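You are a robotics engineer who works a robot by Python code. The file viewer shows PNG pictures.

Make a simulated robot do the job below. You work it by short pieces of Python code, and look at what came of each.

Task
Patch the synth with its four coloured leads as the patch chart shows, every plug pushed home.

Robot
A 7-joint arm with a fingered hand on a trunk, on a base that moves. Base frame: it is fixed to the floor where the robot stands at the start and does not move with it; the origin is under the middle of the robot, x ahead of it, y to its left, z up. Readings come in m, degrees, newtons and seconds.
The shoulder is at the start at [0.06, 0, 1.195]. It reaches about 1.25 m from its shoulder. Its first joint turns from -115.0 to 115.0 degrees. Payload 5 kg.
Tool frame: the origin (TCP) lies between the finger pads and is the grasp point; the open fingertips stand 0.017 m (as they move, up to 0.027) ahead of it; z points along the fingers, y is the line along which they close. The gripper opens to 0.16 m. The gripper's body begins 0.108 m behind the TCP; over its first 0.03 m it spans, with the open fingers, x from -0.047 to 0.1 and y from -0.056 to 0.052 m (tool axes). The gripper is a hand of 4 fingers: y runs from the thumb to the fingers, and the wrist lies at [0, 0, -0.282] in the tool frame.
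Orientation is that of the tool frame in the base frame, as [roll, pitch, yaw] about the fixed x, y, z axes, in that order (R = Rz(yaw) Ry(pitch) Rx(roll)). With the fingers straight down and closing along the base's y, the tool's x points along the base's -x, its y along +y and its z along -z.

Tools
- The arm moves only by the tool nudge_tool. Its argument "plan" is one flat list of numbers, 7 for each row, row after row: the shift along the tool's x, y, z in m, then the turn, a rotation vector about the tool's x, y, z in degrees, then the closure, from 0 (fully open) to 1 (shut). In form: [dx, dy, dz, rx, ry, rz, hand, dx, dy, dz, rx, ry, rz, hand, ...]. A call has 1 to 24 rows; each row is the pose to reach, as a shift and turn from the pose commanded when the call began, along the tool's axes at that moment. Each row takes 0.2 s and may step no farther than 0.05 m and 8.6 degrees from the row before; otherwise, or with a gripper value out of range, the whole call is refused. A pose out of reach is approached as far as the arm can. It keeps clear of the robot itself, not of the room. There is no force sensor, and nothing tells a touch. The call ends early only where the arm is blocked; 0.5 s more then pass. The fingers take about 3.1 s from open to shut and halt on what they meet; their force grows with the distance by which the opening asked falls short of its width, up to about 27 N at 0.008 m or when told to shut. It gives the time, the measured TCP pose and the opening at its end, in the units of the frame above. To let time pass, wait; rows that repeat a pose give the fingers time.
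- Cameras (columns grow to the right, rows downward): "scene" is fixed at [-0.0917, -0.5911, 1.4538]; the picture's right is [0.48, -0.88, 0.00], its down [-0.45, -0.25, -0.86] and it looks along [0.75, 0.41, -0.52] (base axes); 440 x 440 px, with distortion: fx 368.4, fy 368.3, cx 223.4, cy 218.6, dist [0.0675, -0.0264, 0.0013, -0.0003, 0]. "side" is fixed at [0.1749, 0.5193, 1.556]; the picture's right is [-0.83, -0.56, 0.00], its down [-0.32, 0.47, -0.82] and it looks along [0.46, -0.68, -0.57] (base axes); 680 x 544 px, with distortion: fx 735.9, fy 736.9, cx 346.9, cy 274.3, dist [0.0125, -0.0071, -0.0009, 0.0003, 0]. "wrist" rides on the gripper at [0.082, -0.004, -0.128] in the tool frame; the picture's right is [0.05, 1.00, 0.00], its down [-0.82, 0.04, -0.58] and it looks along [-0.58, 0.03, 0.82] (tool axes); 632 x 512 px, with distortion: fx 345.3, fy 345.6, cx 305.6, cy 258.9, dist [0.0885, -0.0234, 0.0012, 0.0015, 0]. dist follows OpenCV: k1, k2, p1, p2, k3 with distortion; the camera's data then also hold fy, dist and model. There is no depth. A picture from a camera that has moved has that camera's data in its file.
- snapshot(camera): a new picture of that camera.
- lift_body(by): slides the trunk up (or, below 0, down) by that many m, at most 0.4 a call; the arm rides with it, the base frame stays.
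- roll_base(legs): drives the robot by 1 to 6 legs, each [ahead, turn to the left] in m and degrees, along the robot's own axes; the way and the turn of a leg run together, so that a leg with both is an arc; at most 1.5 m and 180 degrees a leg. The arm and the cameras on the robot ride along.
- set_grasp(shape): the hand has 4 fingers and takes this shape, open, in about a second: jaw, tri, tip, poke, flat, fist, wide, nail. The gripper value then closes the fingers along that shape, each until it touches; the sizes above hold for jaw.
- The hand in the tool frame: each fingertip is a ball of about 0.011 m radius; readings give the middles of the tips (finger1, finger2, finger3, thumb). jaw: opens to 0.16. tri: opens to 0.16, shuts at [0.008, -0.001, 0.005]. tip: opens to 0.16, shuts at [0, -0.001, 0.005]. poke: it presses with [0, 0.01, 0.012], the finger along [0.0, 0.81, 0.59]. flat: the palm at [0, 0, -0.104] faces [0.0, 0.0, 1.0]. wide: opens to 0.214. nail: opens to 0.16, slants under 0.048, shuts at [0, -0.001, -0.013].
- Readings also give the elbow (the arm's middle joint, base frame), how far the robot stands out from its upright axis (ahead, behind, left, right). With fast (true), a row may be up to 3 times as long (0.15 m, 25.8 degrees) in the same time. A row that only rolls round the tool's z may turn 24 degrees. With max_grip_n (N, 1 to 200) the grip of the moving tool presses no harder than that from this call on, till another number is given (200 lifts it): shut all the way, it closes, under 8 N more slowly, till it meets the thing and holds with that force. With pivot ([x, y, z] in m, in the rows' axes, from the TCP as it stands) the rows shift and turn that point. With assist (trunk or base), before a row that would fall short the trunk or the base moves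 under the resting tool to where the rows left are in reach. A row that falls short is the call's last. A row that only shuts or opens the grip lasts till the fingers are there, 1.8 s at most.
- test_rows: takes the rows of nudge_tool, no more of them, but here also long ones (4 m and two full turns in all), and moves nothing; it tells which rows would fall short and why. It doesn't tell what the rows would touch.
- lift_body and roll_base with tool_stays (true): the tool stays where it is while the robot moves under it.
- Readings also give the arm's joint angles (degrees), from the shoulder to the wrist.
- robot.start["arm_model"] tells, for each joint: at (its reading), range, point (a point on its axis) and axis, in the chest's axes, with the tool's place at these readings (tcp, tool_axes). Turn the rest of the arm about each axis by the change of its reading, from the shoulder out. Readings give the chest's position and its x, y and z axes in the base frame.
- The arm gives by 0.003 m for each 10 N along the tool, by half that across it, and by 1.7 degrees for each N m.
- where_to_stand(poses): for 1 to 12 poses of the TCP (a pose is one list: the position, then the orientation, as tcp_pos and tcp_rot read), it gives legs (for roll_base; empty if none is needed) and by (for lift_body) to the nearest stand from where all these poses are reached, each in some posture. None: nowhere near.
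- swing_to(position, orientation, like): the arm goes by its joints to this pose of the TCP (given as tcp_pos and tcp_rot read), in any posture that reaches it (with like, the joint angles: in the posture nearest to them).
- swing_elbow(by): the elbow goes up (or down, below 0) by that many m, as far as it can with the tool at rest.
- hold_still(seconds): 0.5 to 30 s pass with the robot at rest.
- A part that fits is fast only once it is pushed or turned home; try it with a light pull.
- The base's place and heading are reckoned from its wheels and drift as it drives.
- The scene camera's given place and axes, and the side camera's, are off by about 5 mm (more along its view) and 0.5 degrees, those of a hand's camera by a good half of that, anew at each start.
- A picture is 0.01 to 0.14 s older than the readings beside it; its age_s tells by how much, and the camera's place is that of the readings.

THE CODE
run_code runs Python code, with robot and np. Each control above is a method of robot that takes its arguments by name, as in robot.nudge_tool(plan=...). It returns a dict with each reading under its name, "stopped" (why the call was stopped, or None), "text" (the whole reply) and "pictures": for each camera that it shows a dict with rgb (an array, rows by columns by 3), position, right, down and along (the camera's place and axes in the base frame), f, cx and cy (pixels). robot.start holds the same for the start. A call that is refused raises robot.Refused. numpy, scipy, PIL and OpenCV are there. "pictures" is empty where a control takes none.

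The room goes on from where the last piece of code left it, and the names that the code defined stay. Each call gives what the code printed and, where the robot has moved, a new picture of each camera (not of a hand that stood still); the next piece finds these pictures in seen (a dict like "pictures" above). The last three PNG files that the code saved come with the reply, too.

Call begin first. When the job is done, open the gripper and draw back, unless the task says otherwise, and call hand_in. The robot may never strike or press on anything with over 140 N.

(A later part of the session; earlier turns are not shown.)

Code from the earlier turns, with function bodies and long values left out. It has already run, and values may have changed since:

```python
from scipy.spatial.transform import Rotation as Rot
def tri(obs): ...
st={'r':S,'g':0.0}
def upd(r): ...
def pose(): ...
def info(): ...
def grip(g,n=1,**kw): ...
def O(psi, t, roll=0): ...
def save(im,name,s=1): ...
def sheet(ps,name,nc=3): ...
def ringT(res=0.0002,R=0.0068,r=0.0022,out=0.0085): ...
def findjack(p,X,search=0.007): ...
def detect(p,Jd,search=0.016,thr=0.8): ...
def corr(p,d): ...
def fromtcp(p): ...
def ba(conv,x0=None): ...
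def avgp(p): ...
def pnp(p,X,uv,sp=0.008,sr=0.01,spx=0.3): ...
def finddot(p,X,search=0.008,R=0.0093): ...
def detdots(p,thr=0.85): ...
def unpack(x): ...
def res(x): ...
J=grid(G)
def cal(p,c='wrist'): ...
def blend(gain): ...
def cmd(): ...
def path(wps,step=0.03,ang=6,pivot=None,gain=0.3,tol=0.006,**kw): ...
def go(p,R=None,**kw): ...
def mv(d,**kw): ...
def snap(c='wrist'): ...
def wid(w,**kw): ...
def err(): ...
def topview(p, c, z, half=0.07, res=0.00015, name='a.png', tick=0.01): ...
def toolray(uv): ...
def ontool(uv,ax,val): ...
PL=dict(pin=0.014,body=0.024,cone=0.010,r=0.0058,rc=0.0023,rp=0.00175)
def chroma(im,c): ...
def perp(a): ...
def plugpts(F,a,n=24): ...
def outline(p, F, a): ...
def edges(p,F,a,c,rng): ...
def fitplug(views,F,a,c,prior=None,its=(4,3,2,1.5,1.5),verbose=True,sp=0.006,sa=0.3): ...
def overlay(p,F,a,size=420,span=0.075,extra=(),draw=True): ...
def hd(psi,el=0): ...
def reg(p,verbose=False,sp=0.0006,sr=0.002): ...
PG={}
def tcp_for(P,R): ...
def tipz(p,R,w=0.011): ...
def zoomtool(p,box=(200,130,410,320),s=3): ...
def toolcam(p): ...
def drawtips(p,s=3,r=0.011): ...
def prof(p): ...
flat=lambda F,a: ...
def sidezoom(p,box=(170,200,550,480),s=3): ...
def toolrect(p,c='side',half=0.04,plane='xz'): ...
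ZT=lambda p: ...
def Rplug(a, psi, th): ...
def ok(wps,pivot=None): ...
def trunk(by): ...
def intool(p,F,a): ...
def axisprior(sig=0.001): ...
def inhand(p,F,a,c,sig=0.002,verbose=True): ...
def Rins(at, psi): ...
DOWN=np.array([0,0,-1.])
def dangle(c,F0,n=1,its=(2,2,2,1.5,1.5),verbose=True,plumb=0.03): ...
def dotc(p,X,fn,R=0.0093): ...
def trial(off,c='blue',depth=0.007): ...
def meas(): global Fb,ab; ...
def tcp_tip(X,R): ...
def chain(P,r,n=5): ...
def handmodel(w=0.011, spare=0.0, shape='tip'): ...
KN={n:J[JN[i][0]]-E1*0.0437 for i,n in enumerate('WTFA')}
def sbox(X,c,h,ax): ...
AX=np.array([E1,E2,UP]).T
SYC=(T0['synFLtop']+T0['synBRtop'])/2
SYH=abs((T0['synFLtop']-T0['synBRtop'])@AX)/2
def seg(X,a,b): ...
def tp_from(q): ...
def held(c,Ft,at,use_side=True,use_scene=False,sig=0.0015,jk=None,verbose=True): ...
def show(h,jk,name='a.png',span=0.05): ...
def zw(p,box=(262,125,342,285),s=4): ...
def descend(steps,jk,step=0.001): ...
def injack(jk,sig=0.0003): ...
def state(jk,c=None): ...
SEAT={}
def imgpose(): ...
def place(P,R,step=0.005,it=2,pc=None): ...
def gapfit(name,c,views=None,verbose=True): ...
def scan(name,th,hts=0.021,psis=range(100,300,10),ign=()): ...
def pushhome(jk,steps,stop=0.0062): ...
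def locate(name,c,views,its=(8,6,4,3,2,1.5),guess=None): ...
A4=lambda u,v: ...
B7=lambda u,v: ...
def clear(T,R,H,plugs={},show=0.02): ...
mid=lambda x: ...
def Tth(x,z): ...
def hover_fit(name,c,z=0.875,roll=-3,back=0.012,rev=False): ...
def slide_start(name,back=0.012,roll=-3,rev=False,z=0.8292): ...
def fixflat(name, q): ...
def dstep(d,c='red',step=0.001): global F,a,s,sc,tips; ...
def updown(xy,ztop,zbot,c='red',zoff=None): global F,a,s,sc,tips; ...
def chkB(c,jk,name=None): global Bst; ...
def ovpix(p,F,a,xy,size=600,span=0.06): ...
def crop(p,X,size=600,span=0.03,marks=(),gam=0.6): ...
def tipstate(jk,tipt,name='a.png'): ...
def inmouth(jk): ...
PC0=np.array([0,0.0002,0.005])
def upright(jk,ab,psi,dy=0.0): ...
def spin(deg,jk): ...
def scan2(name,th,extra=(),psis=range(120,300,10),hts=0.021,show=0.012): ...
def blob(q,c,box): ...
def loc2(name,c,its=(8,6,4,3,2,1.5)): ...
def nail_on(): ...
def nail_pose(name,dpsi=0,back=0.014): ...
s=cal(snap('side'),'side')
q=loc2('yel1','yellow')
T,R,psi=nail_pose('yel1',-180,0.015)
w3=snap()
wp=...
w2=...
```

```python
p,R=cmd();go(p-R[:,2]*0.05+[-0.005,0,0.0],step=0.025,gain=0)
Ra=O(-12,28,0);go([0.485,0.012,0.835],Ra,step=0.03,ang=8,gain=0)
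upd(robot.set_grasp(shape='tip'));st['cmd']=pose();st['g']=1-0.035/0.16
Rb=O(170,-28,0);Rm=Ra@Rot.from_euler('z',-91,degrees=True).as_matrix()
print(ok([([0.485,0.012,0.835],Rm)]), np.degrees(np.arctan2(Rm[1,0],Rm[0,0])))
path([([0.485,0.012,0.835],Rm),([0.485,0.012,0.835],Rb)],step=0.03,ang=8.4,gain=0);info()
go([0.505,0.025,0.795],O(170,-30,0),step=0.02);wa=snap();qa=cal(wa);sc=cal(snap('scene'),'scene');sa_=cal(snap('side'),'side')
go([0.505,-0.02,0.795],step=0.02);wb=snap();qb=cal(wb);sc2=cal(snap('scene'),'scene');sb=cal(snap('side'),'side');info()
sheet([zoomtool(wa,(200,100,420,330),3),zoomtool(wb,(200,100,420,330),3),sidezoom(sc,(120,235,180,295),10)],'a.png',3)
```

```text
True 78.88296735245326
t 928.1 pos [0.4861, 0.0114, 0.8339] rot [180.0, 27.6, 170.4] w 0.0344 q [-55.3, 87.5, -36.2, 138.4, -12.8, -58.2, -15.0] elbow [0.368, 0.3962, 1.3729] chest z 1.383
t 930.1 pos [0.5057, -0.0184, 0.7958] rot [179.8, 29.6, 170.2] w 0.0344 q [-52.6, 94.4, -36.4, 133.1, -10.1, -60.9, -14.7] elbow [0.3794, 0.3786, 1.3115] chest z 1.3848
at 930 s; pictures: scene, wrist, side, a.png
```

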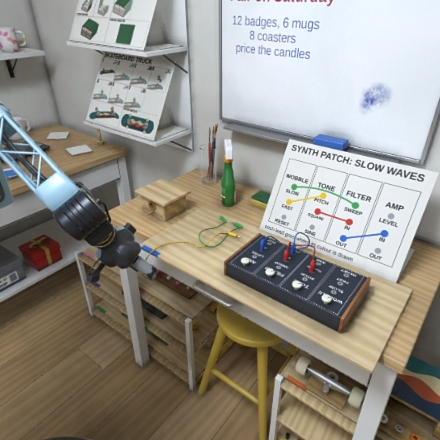

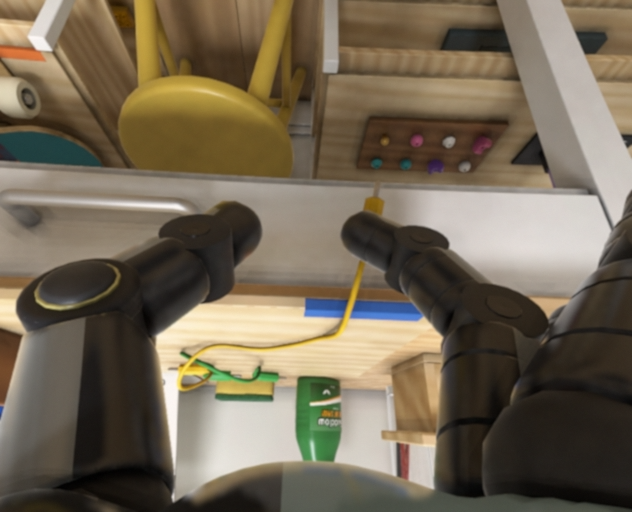

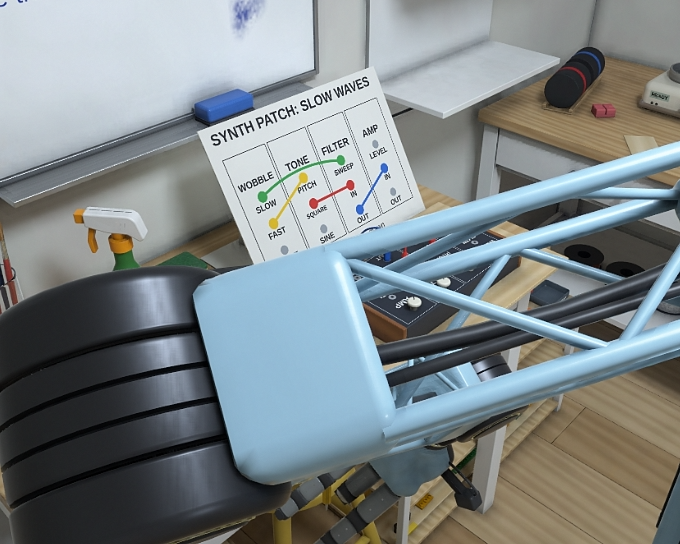

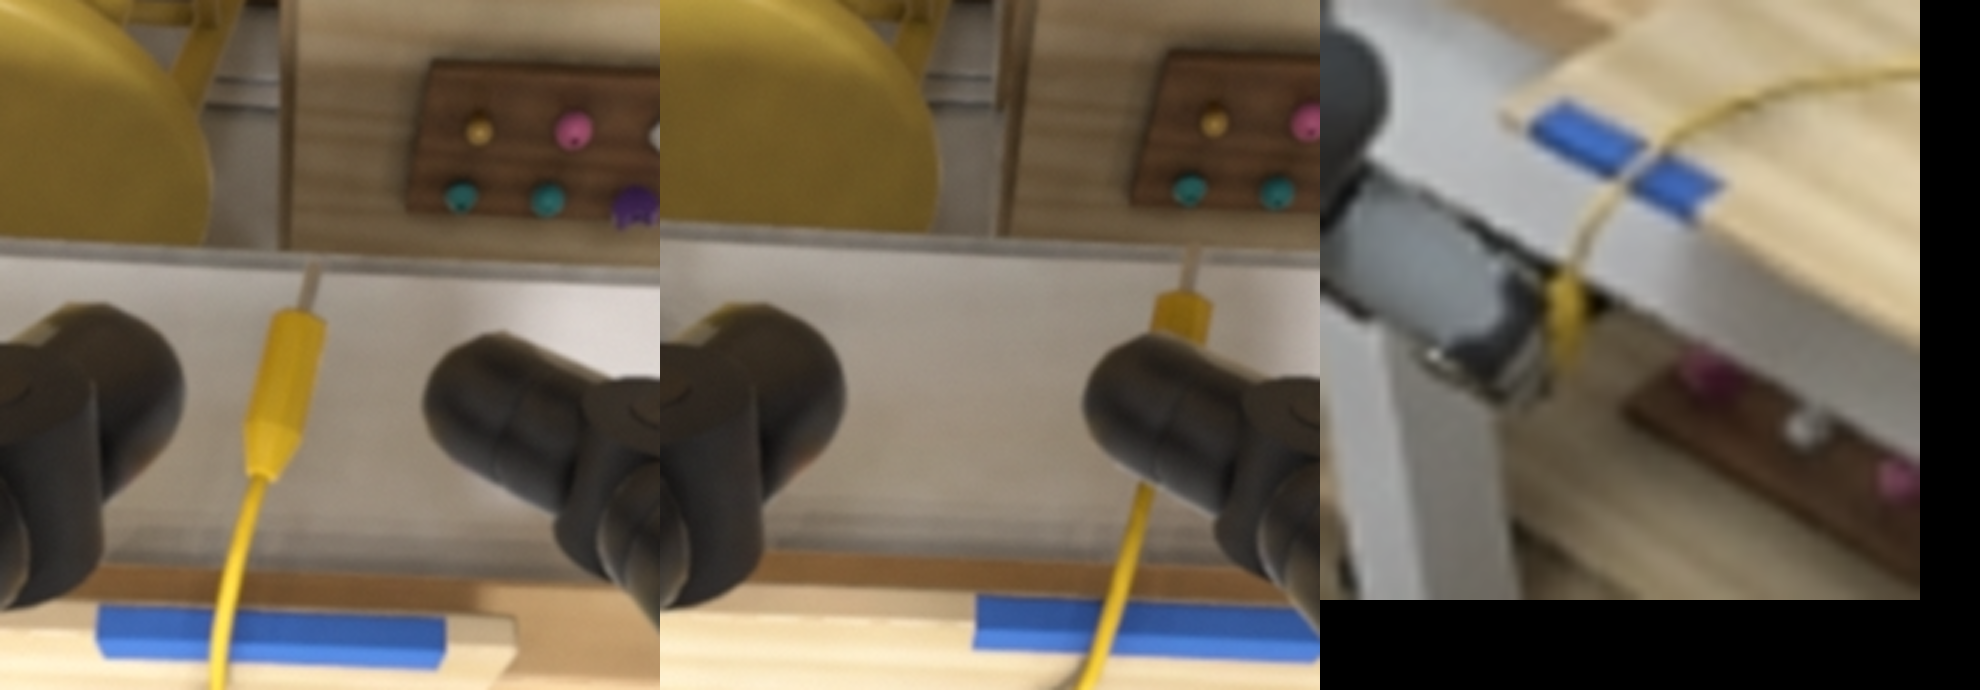

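```python
X1,e1=tri([(qa,(200+298/3,100+320/3)),(qb,(200+(1183-660)/3,100+303/3))]);print(X1,e1)
X2,e2=tri([(qa,(200+262/3,100+475/3)),(sc,(120+(1568-1320)/10-0.5,235+272/10-0.5))]);print(X2,e2)
a0=(X1-X2)/np.linalg.norm(X1-X2);print(a0,np.linalg.norm(X1-X2))
F,a=fitplug([qa,qb],X1,a0,'yellow',sa=0.1)
R=Rplug(a,170,24);P=F-a*0.019;T=tcp_for(P,R);print(clear(T,R,handmodel(0.03,0),{},0.02))
wid(0.03);path([(T+[-0.04,0,0.015],R),(T+[-0.022,0,0.004],R)],step=0.015,ang=5);info()
w1=snap();q1=cal(w1);sc=cal(snap('scene'),'scene');s=cal(snap('side'),'side')
F,a=fitplug([q1,qa,qb],F,a,'yellow',its=(3,2,1.5,1.5),sa=0.1)
F1,a1=fitplug([q1],F,a,'yellow',its=(3,2,1.5,1.5),sa=0.1)
sheet([overlay(p,F,a,500) for p in(q1,qa,qb,sc)],'a.png',4)
```

```text
[0.5418 0.0178 0.7532] [0.0005, 0.0005]
[0.5502 0.0111 0.7838] [0.0009, 0.0009]
[-0.2576  0.2065 -0.9439] 0.032361062507195636
yellow F [0.5616 0.0196 0.7403] a [ 0.0177  0.2528 -0.9674] psi 86.0 el -75.3 med 0.12 n [3, 16] sd [3.64 0.4  2.36] [2.  5.3]
board:7(finger)
t 932.7 pos [0.5376, 0.0125, 0.7661] rot [164.5, 21.7, 164.4] w 0.0295 q [-41.7, 92.8, -36.7, 125.8, -25.4, -68.0, -9.8] elbow [0.4462, 0.31, 1.3299] chest z 1.3848
yellow F [0.5621 0.018  0.7403] a [ 0.0527  0.1966 -0.9791] psi 75.0 el -78.3 med 0.1 n [35, 4, 6] sd [1.2  0.12 0.86] [0.5 1.7]
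yellow F [0.5573 0.018  0.7428] a [-0.2044  0.2217 -0.9534] psi 132.7 el -72.4 med 0.2 n [40] sd [1.96 0.15 1.17] [0.8 7.1]
at 933 s; pictures: scene, wrist, side, a.png
```

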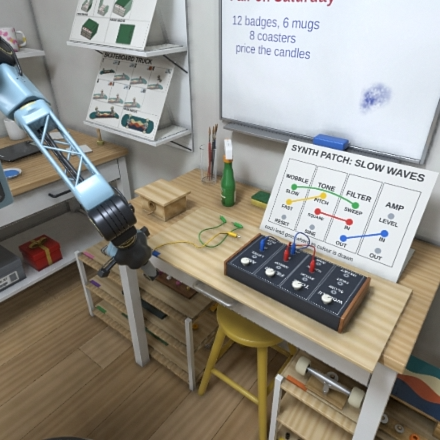

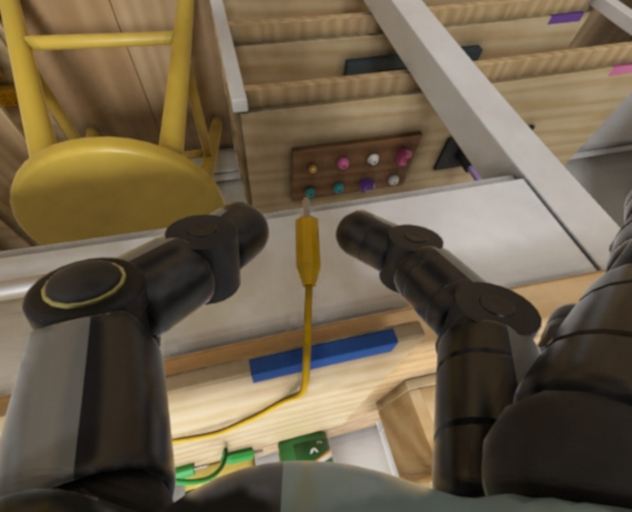

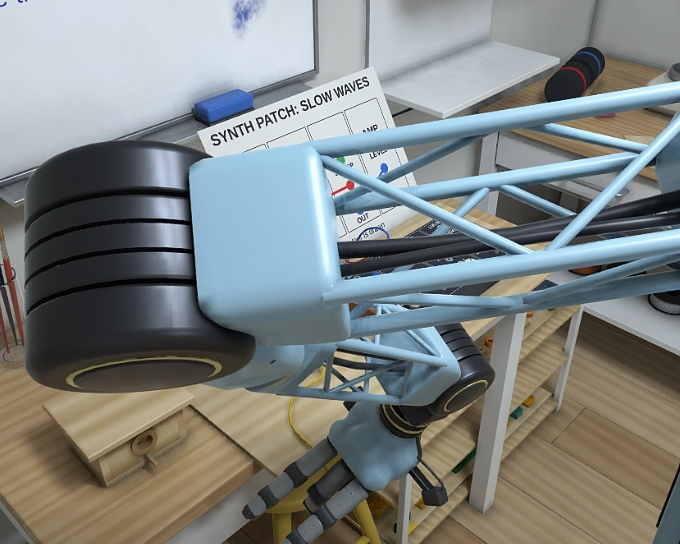

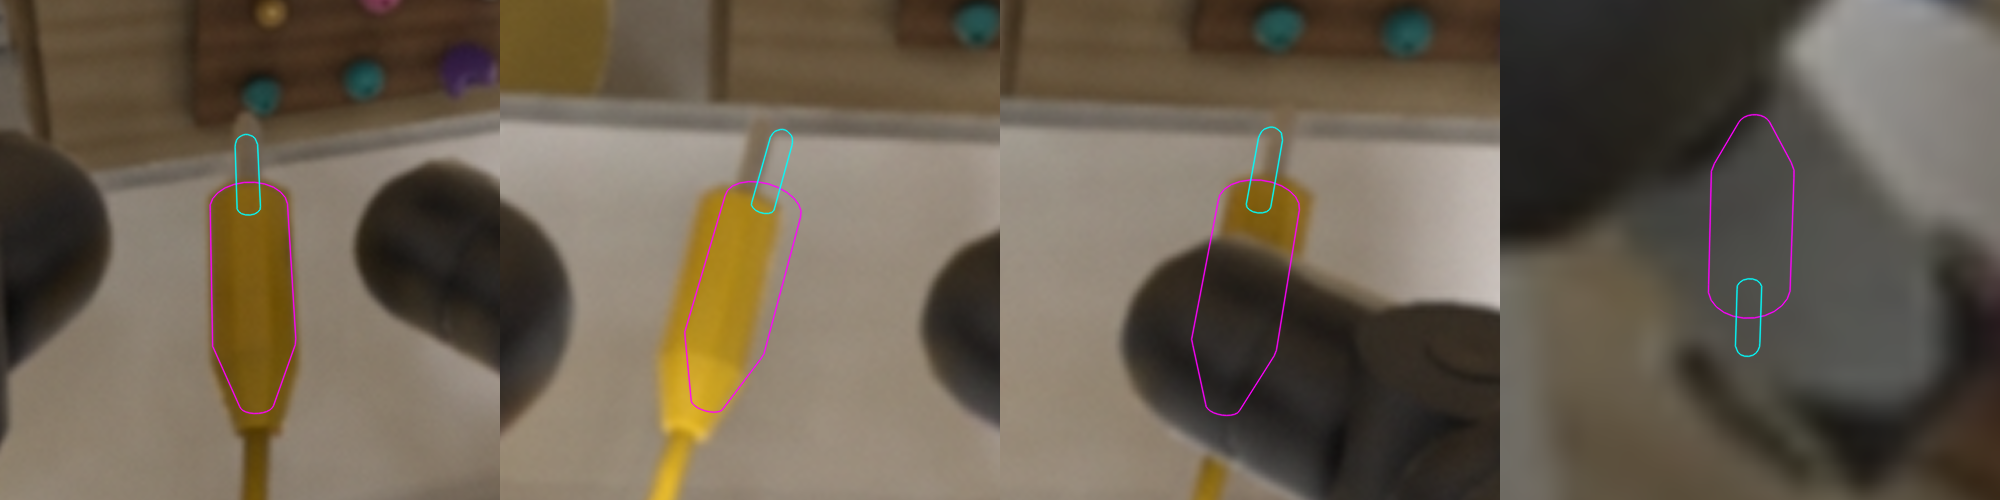

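```python
def bright(p,g=1.6):
    q=dict(p);q.pop('_ch',None);q['rgb']=np.clip(p['rgb'].astype(float)*g,0,255).astype(np.uint8);return q
Y1,e1=tri([(qa,(200+298/3,100+320/3)),(qb,(200+(1183-660)/3,100+303/3)),(q1,(307,221))]);print(Y1,e1)
Y2,e2=tri([(qa,(200+262/3,100+475/3)),(q1,(309,284)),(sc2 if False else cal(sc2,'scene') if False else qa,(200+262/3,100+475/3))]);print(Y2,e2)
V=[bright(p) for p in(q1,qa,qb)]
F,a=fitplug(V,X1,a0,'yellow',its=(4,3,2,1.5,1.5),sa=0.1,sp=0.003)
F1,a1=fitplug(V[:2],F,a,'yellow',its=(2,1.5,1.5),sa=0.1,sp=0.003)
sheet([overlay(p,F,a,600) for p in V],'a.png',3)
```

```text
[0.5433 0.0177 0.7525] [0.0002, 0.0008, 0.0006]
[0.5501 0.0107 0.7826] [0.0002, 0.0005, 0.0002]
yellow F [0.5477 0.0174 0.7513] a [-0.0047  0.2012 -0.9795] psi 91.3 el -78.4 med 0.26 n [30, 41, 4] sd [0.5  0.12 0.36] [0.3 1. ]
yellow F [0.5475 0.0175 0.7515] a [ 0.0038  0.2042 -0.9789] psi 88.9 el -78.2 med 0.24 n [30, 39] sd [0.54 0.11 0.37] [0.3 1.1]
at 933 s; pictures: a.png
```

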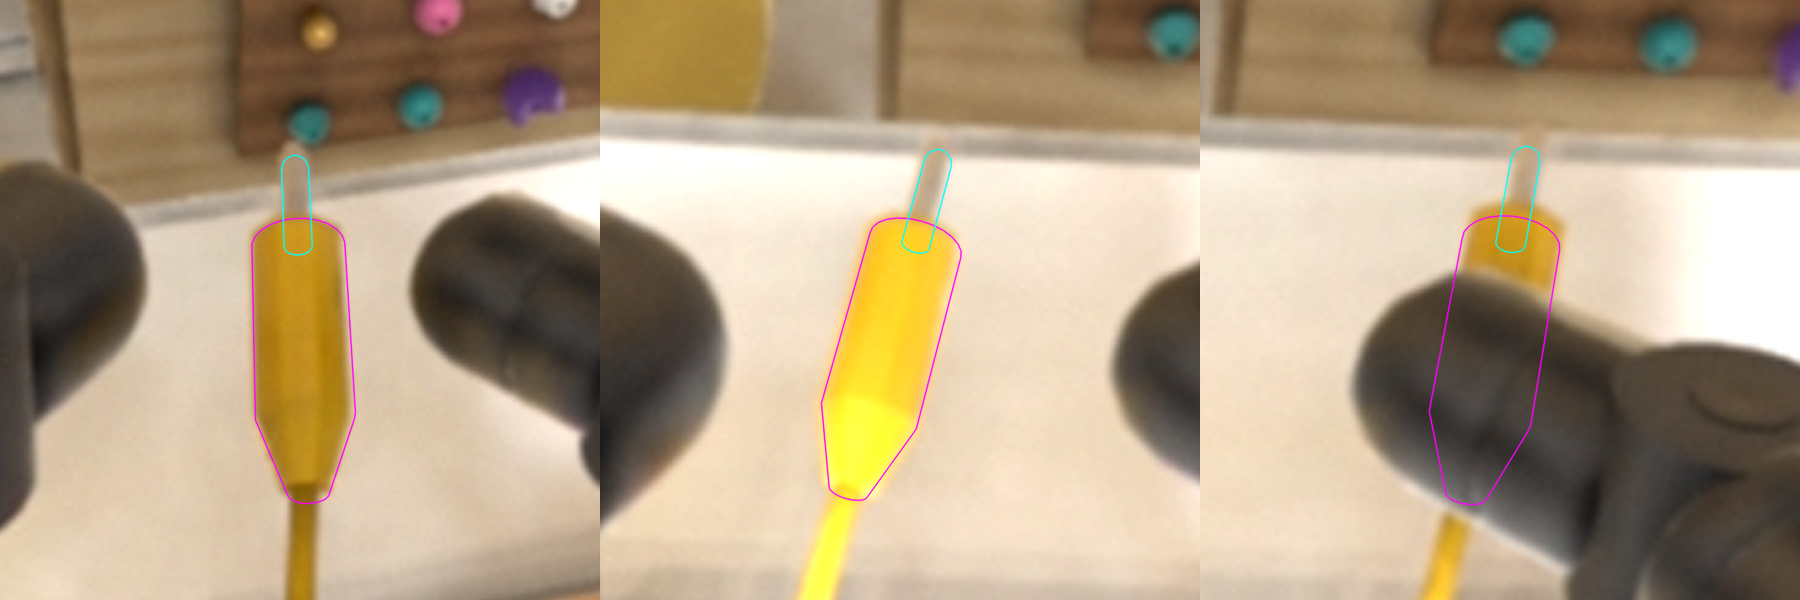

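```python
a=np.array([-0.18,0.21,-0.96]);a/=np.linalg.norm(a);P=np.array([0.5475,0.0137,0.7708])
R=Rplug(a,170,23);T=P-R@PC0;print(clear(T,R,handmodel(0.03,0),{},0.03),'|',clear(T,R,handmodel(0.01,0.7),{},0.03))
path([(T+[-0.008,0,0.0],R),(T,R)],step=0.004,ang=3);wid(0.018);w0=snap()
grip(0.965,4,max_grip_n=12);info();print(st['r']['fingertips']);w1=snap()
mv([-0.012,0,0.012],step=0.004);w2=snap();info()
sheet([zoomtool(bright(x,1.4)) for x in(w0,w1,w2)],'a.png',3)
```

```text
board:12(thumb) | board:12(thumb)
t 937.4 pos [0.5455, 0.0138, 0.7761] rot [169.4, 10.4, 168.1] w 0.0094 q [-40.1, 87.5, -40.2, 121.8, -46.2, -57.6, 0.1] elbow [0.4597, 0.3011, 1.373] chest z 1.3824
[[0.0299, 0.1053, 0.0], [0.001, 0.0137, 0.0053], [-0.0291, 0.1057, 0.0004], [0.0005, -0.0162, 0.0039]]
t 938.8 pos [0.5347, 0.0126, 0.7866] rot [169.4, 10.5, 168.1] w 0.0094 q [-40.6, 86.6, -40.3, 124.2, -45.8, -58.4, -1.1] elbow [0.4603, 0.3038, 1.3807] chest z 1.3824
at 939 s; pictures: scene, wrist, side, a.png
```

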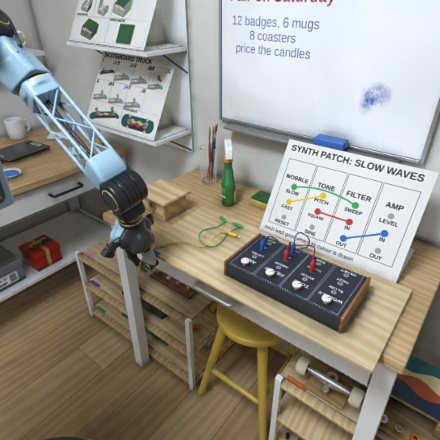

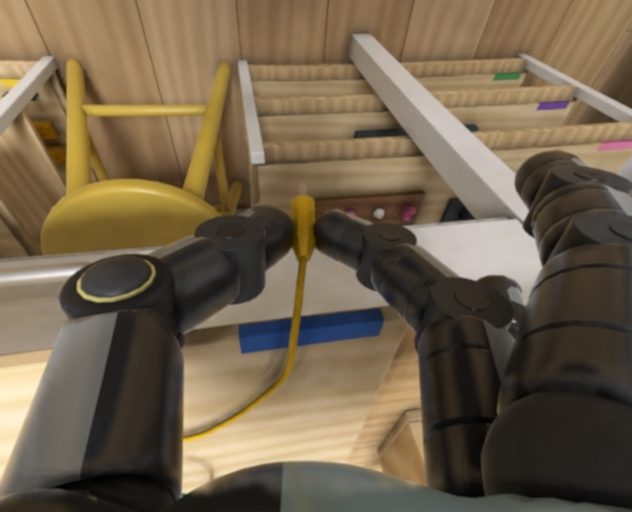

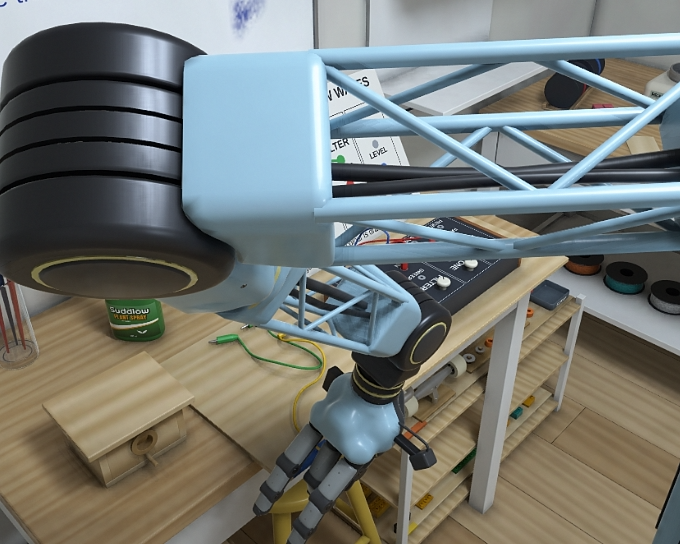

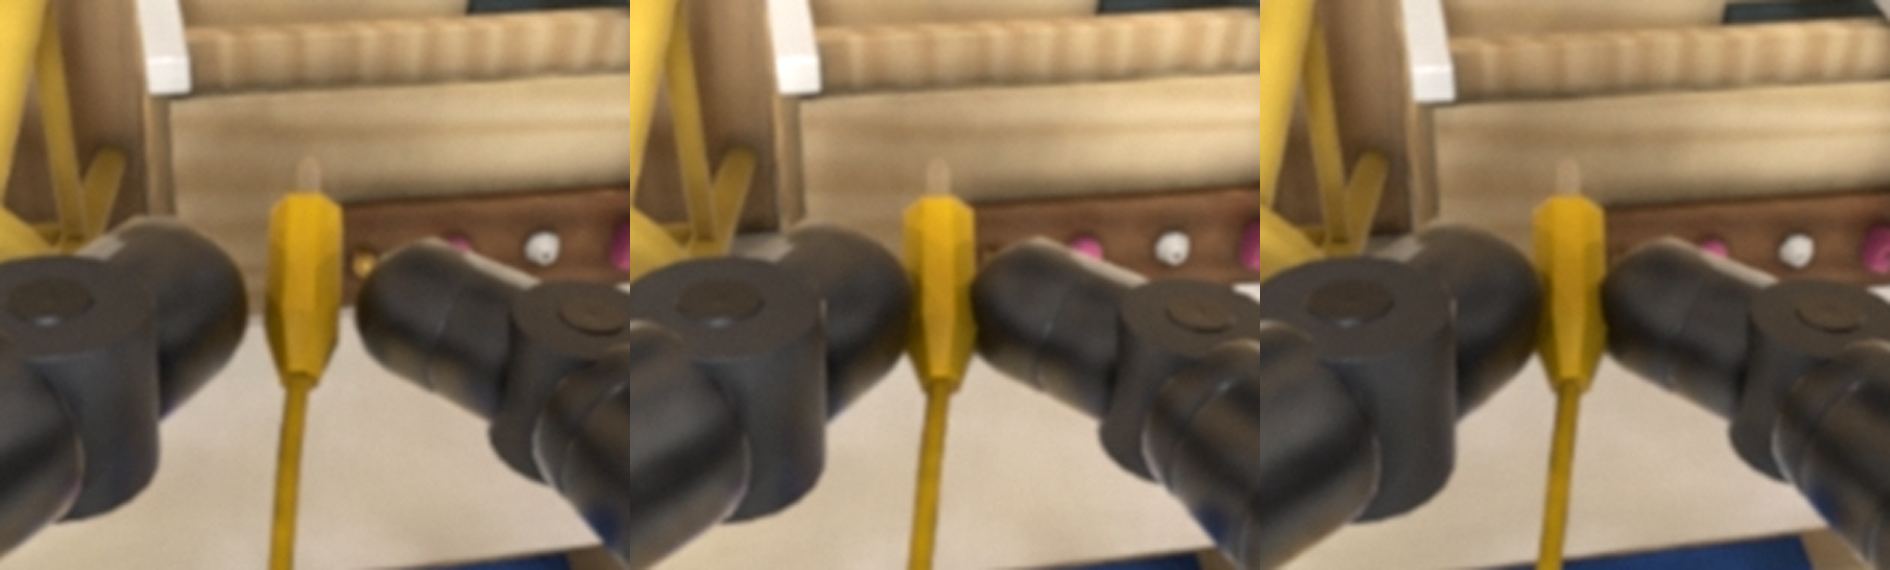

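```python
at=np.array([np.sin(np.radians(23)),0.0,np.cos(np.radians(23))]);Ft=PC0+at*0.019
Rh=Rins(at,165)
wp=[([0.525,0.008,0.85],Rh),([0.575,-0.03,0.95],Rh),([0.655,-0.10,1.05],Rh),([0.72,-0.16,1.13],Rh)]
if ok(wp): path(wp,step=0.015,ang=3);info()
def mincl(T,R,H,plugs):
    out={}
    for part,S_ in H.items():
        X=T+S_[:,:3]@R.T;r=S_[:,3];ds={'panel':sbox(X,SYC,SYH,AX)}
        for n,k in KN.items():
            q=np.stack([np.linalg.norm(X[:,:2]-k[:2],axis=1)-0.0125,X[:,2]-0.872],1);ds['knob']=np.minimum(ds.get('knob',9),np.linalg.norm(np.maximum(q,0),axis=1)+np.minimum(q.max(1),0))
        for n,(F,a) in plugs.items(): ds['plug']=np.minimum(ds.get('plug',9),seg(X,F-a*0.003,F-a*0.03)-0.0058)
        for n,d in ds.items(): out[n]=min(out.get(n,9),(d-r).min())
    return out
def table(name,plugs,ths,psis,rolls,ht):
    for th in ths:
        for ro in rolls:
            row=[]
            for ps in psis:
                R=O(ps,-th,ro);T=J[name]+[0,0,ht]-R@PC0
                c=[mincl(T,R,handmodel(w_,sp_),plugs) for w_,sp_ in((0.009,1),(0.009,0.5),(0.02,0))]
                row.append('%d: k%3.0f p%3.0f f%2.0f'%(ps,*[1000*min(x[k] for x in c) for k in('knob','plug','panel')]))
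            print('th',th,'roll',ro,' | '.join(row))
table('pitch',SEAT,(5,15,23),(140,145,150,155,160,165,170),(0,-6,-10),0.021)
```

```text
t 946.2 pos [0.7198, -0.1594, 1.1295] rot [179.8, 23.0, 165.1] w 0.0094 q [-35.0, 56.9, -64.6, 118.2, -85.4, -44.0, 18.9] elbow [0.4312, 0.2155, 1.6413] chest z 1.3821
th 5 roll 0 140: k 13 p-10 f 6 | 145: k 15 p -9 f 6 | 150: k 17 p -2 f 6 | 155: k 18 p -1 f 6 | 160: k 14 p -4 f 6 | 165: k  7 p -2 f 6 | 170: k  0 p  2 f 6
th 5 roll -6 140: k 13 p -8 f 4 | 145: k 15 p -8 f 4 | 150: k 16 p -2 f 4 | 155: k 18 p -0 f 4 | 160: k 16 p -3 f 4 | 165: k 10 p -2 f 4 | 170: k  4 p  3 f 4
th 5 roll -10 140: k 12 p -3 f 2 | 145: k 14 p -4 f 2 | 150: k 16 p  1 f 2 | 155: k 18 p  2 f 2 | 160: k 19 p -1 f 2 | 165: k 13 p -0 f 2 | 170: k  8 p  4 f 2
th 15 roll 0 140: k 12 p -9 f 1 | 145: k 14 p -8 f 1 | 150: k 16 p -1 f 1 | 155: k 17 p -2 f 1 | 160: k 13 p -3 f 1 | 165: k  6 p -1 f 1 | 170: k -1 p  3 f 1
th 15 roll -6 140: k 11 p -5 f 3 | 145: k 13 p -4 f 3 | 150: k 15 p  1 f 3 | 155: k 17 p  1 f 3 | 160: k 15 p -2 f 3 | 165: k  9 p -0 f 3 | 170: k  2 p  4 f 3
th 15 roll -10 140: k 11 p  1 f 2 | 145: k 13 p  1 f 2 | 150: k 15 p  5 f 2 | 155: k 17 p  4 f 2 | 160: k 18 p  2 f 2 | 165: k 11 p  3 f 2 | 170: k  5 p  6 f 2
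th 23 roll 0 140: k 11 p -9 f-3 | 145: k 13 p -7 f-3 | 150: k 14 p  0 f-3 | 155: k 16 p -1 f-3 | 160: k 10 p -3 f-3 | 165: k  4 p -1 f-3 | 170: k -3 p  4 f-3
th 23 roll -6 140: k 10 p -2 f 3 | 145: k 12 p -1 f 3 | 150: k 14 p  4 f 3 | 155: k 15 p  2 f 3 | 160: k 14 p  0 f 3 | 165: k  8 p  2 f 3 | 170: k  1 p  6 f 3
th 23 roll -10 140: k  9 p  4 f 2 | 145: k 11 p  5 f 2 | 150: k 13 p  9 f 2 | 155: k 15 p  6 f 2 | 160: k 17 p  4 f 2 | 165: k 10 p  5 f 2 | 170: k  4 p  9 f 2
at 946 s; pictures: scene, wrist, side
```

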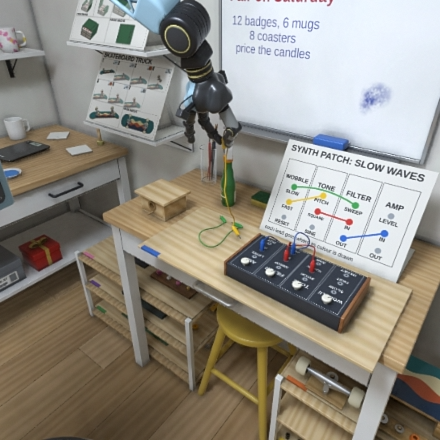

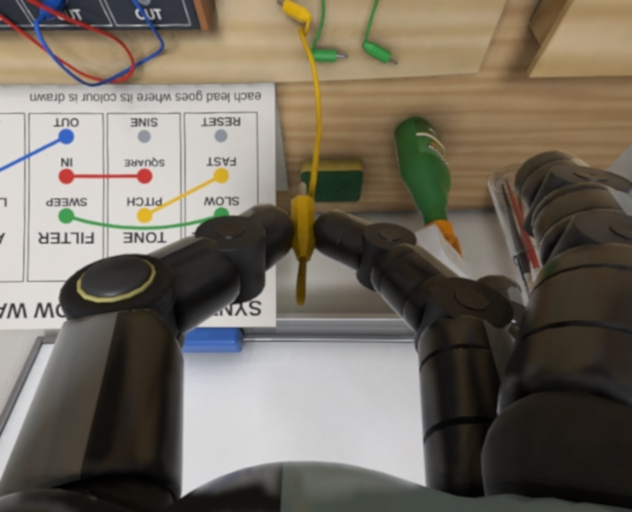

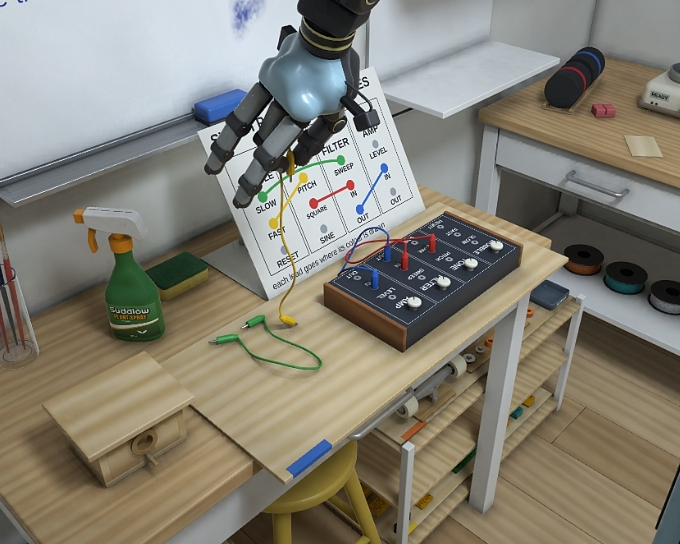

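```python
Rh=Rins(at,153)
wp=[([0.735,-0.175,1.15],Rins(at,160)),([0.735,-0.175,1.21],Rh)]
wp2=[([0.70,-0.20,1.28],Rh),([0.62,-0.36,1.28],Rh),([0.60,-0.50,1.26],Rh)]
print(ok(wp+wp2+[([0.60,-0.50,1.19],Rh)]))
path(wp,step=0.008,ang=3);info()
if ok(wp2): path(wp2,step=0.015,ang=3);info()
upd(robot.hold_still(seconds=2))
s=cal(snap('side'),'side');sc=cal(snap('scene'),'scene')
sheet([sidezoom(s,(400,150,520,280),5),sidezoom(sc,(300,220,380,300),8)],'a.png',2)
```

```text
True
t 950.4 pos [0.7355, -0.174, 1.2111] rot [-179.9, 23.3, 153.3] w 0.0094 q [-39.4, 55.3, -73.3, 114.1, -99.4, -45.7, 43.0] elbow [0.408, 0.231, 1.6584] chest z 1.3826
t 957.7 pos [0.6, -0.4986, 1.2611] rot [179.9, 23.1, 153.0] w 0.0094 q [-2.8, 50.3, -70.7, 106.7, -101.8, -55.7, 16.2] elbow [0.4561, -0.0227, 1.6947] chest z 1.3829
at 961 s; pictures: scene, wrist, side, a.png
```

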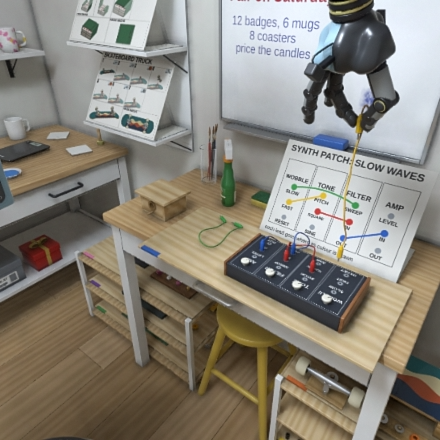

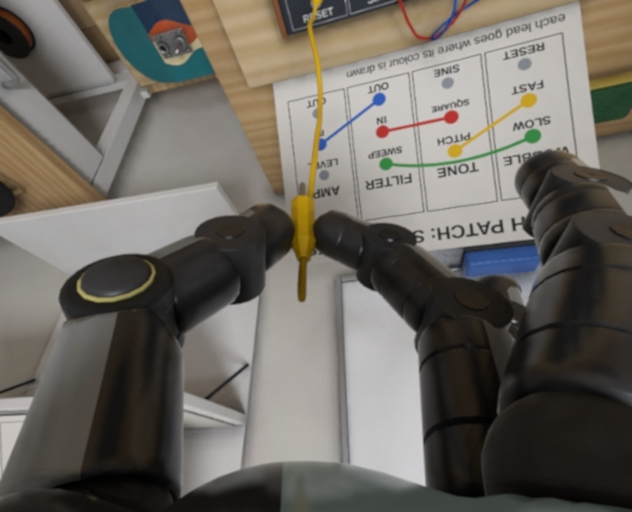

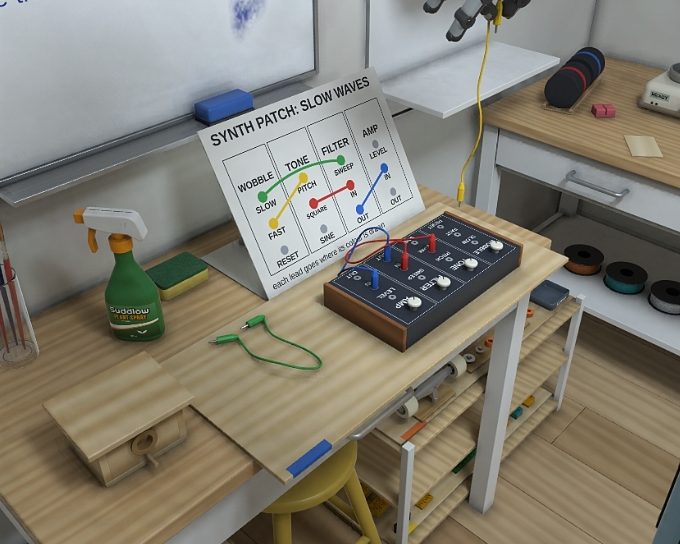

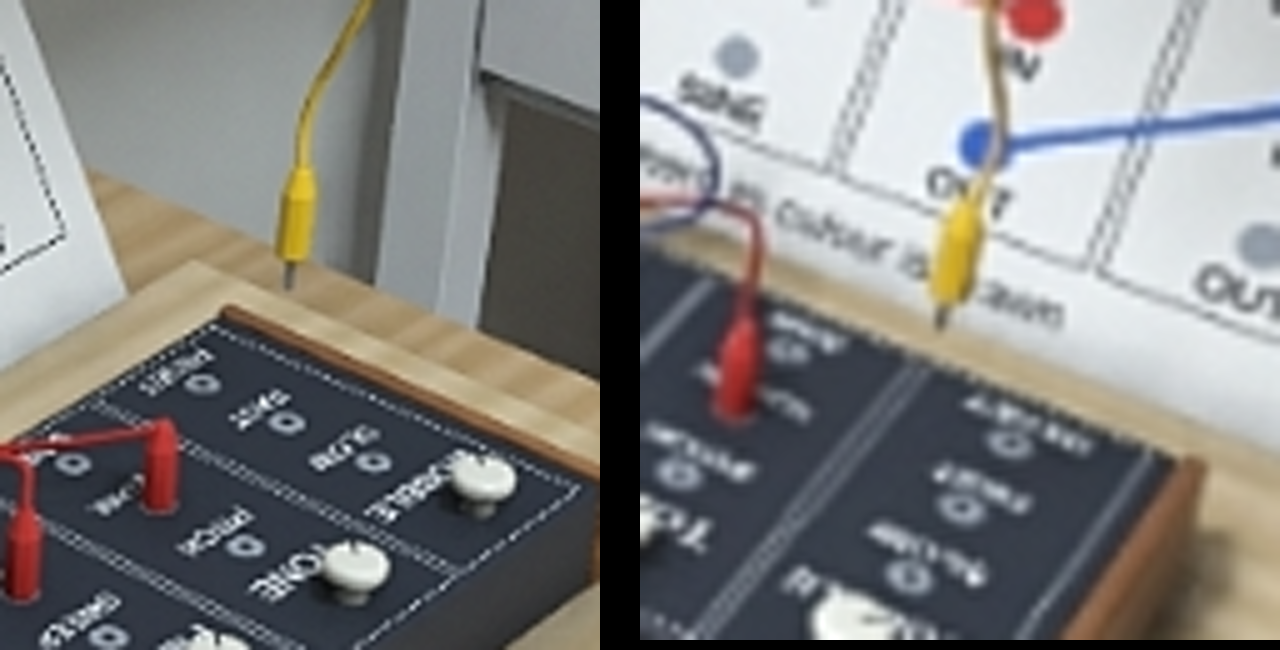

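```python
X,e=tri([(s,(400+293/5-0.4,150+254/5-0.4)),(sc,(300+(947-640)/8-0.45,220+296/8-0.45))]);print(X,e)
F,a,tips,s,sc=dangle('yellow',X,n=2,plumb=0.002);print(tips)
jk=J['fast'];aim=jk+np.array([-0.0002,0.0007,0.0]);Rc=cmd()[1]
off=cmd()[0]-tips[-1];print(off);zoff=off[2]+aim[2]
xy=(aim+off)[:2]
go([xy[0],xy[1],cmd()[0][2]+0.003],step=0.003,gain=0);upd(robot.hold_still(seconds=1.5))
go([xy[0],xy[1],zoff+0.02],step=0.004,gain=0)
e=updown(xy,zoff+0.024,zoff+0.008,'yellow',zoff)
sheet([overlay(p,F,a,600,0.075,extra=[jk]) for p in(s,sc)],'b.png',2)
```

```text
[ 0.6371 -0.5058  0.9307] [0.0, 0.0]
yellow F [ 0.6348 -0.5107  0.9336] a [ 0.0002  0.0002 -1.    ] psi 41.4 el -90.0 med 0.31 n [43, 43] sd [0.25 0.27 0.38] [0.1 0.1]
yellow F [ 0.6348 -0.5108  0.9336] a [ 0.0002  0.0002 -1.    ] psi 42.3 el -90.0 med 0.3 n [43, 43] sd [0.25 0.26 0.38] [0.1 0.1]
[[ 0.6348 -0.5107  0.9196]
 [ 0.6348 -0.5108  0.9196]]
[-0.0348  0.0112  0.3407]
[ 0.6048 -0.509   1.2027] [0.0003 0.0004 0.0016] tip-aim [-1.45 -5.2   8.58] 970.2
at 971 s; pictures: scene, wrist, side, b.png
```

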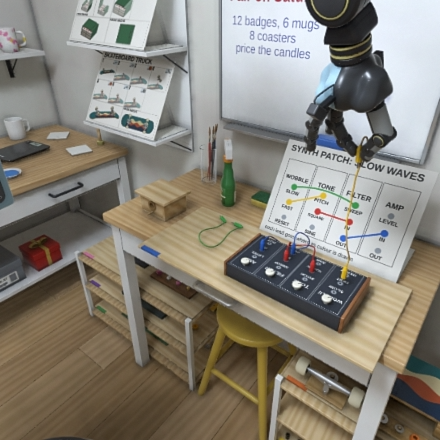

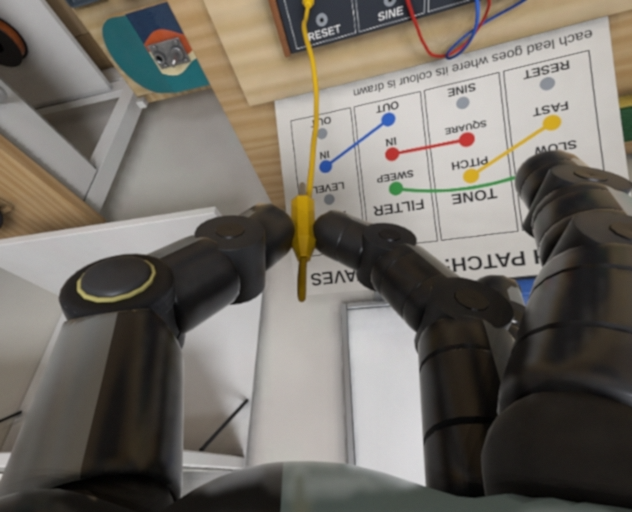

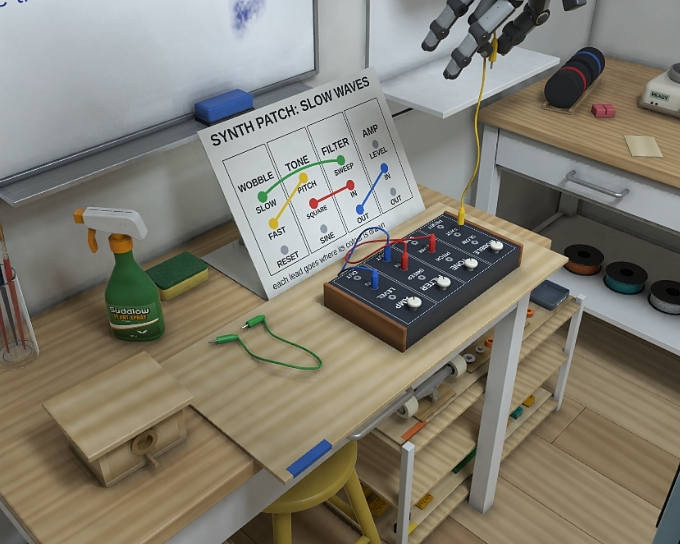

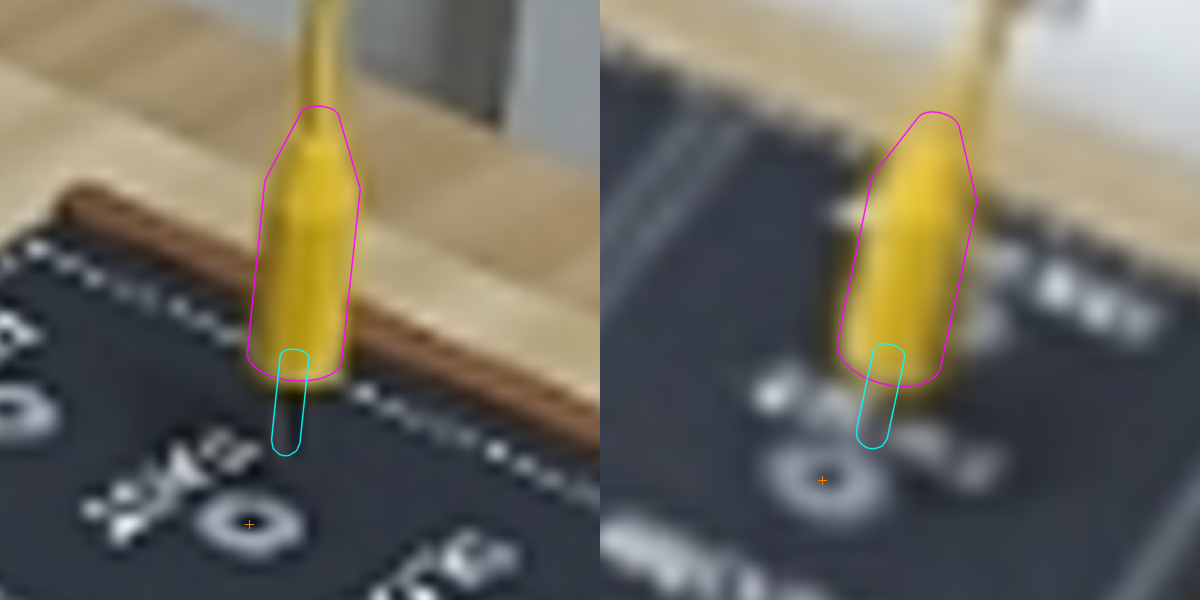

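```python
def remeas(c):
    global F,a,tips,s,sc
    F,a,tips,s,sc=dangle(c,F,n=1,plumb=0.002,verbose=False,its=(3,3,2,2,1.5,1.5));print('  again',np.round((tips[0]-aim)*1000,2));return tips[0]-aim
e=remeas('yellow');zoff=cmd()[0][2]-e[2]
xy=cmd()[0][:2]-e[:2]
path([([xy[0],xy[1],zoff+0.016],Rc)],step=0.0012,gain=0)
e=updown(xy,zoff+0.019,zoff+0.007,'yellow',zoff);upd(robot.hold_still(seconds=0.5));e=remeas('yellow')
sheet([overlay(p,F,a,600,0.075,extra=[jk]) for p in(s,sc)],'b.png',2)
```

```text
again [-1.47 -5.19  8.52]
[ 0.6063 -0.5038  1.2012] [-0.001  -0.0003  0.0007] tip-aim [-0.5  -0.81  7.05] 974.8
  again [-0.55 -0.57  6.79]
at 975 s; pictures: scene, wrist, side, b.png
```

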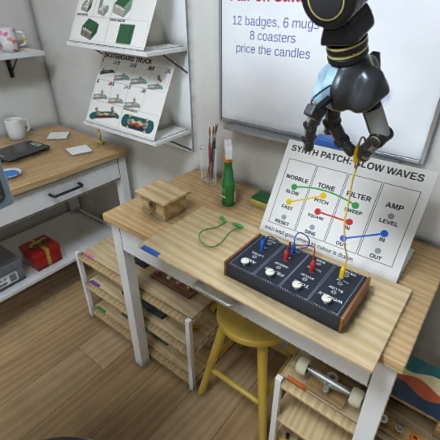

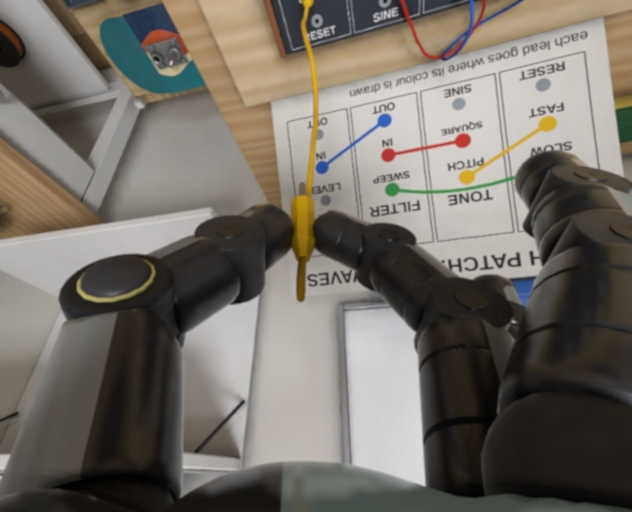

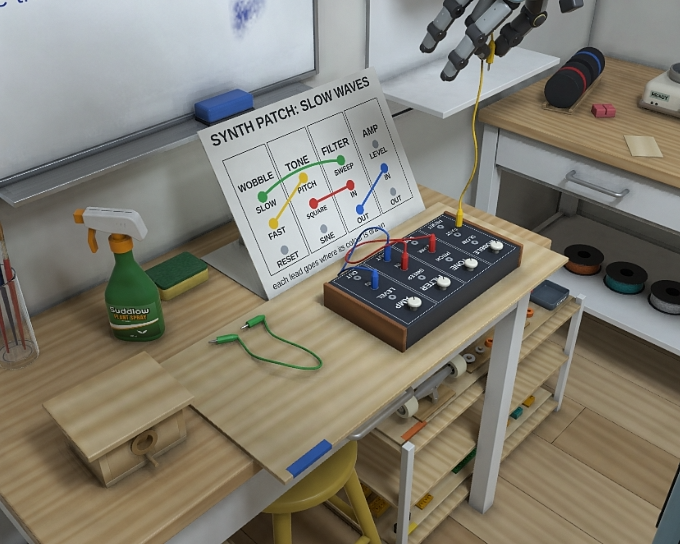

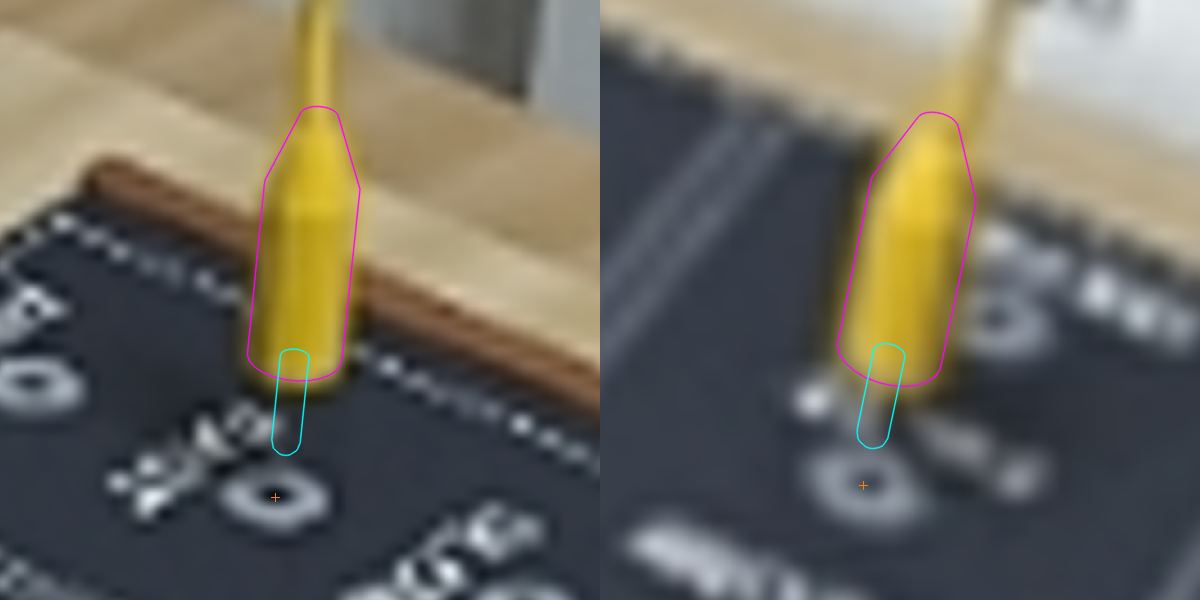

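```python
zoff=cmd()[0][2]-e[2];xy=cmd()[0][:2]-e[:2]
e=updown(xy,zoff+0.011,zoff-0.008,'yellow',zoff)
F1,a1=fitplug([s,sc],F,DOWN,'yellow',prior=lambda F,a:a[:2]/0.1);print('tip-jack',(F1+a1*PL['pin']-jk)*1000);Bst=(F1,a1)
sheet([overlay(p,F1,a1,600,0.075,extra=[jk]) for p in(s,sc)]+[crop(p,jk+[0,0,0.012],600,0.06,gam=0.7) for p in(s,sc)],'b.png',2)
```

```text
[ 0.6069 -0.5032  1.1864] [-0.0006 -0.0005 -0.    ] tip-aim [ 1.76  3.08 -0.34] 979.1
yellow F [ 0.6552 -0.5142  0.8674] a [-0.2203  0.1711 -0.9603] psi 142.2 el -73.8 med 0.21 n [43, 43] sd [0.47 0.4  0.31] [1.3 1.4]
tip-jack [12.2705  9.0186 -0.014 ]
at 980 s; pictures: scene, wrist, side, b.png
```

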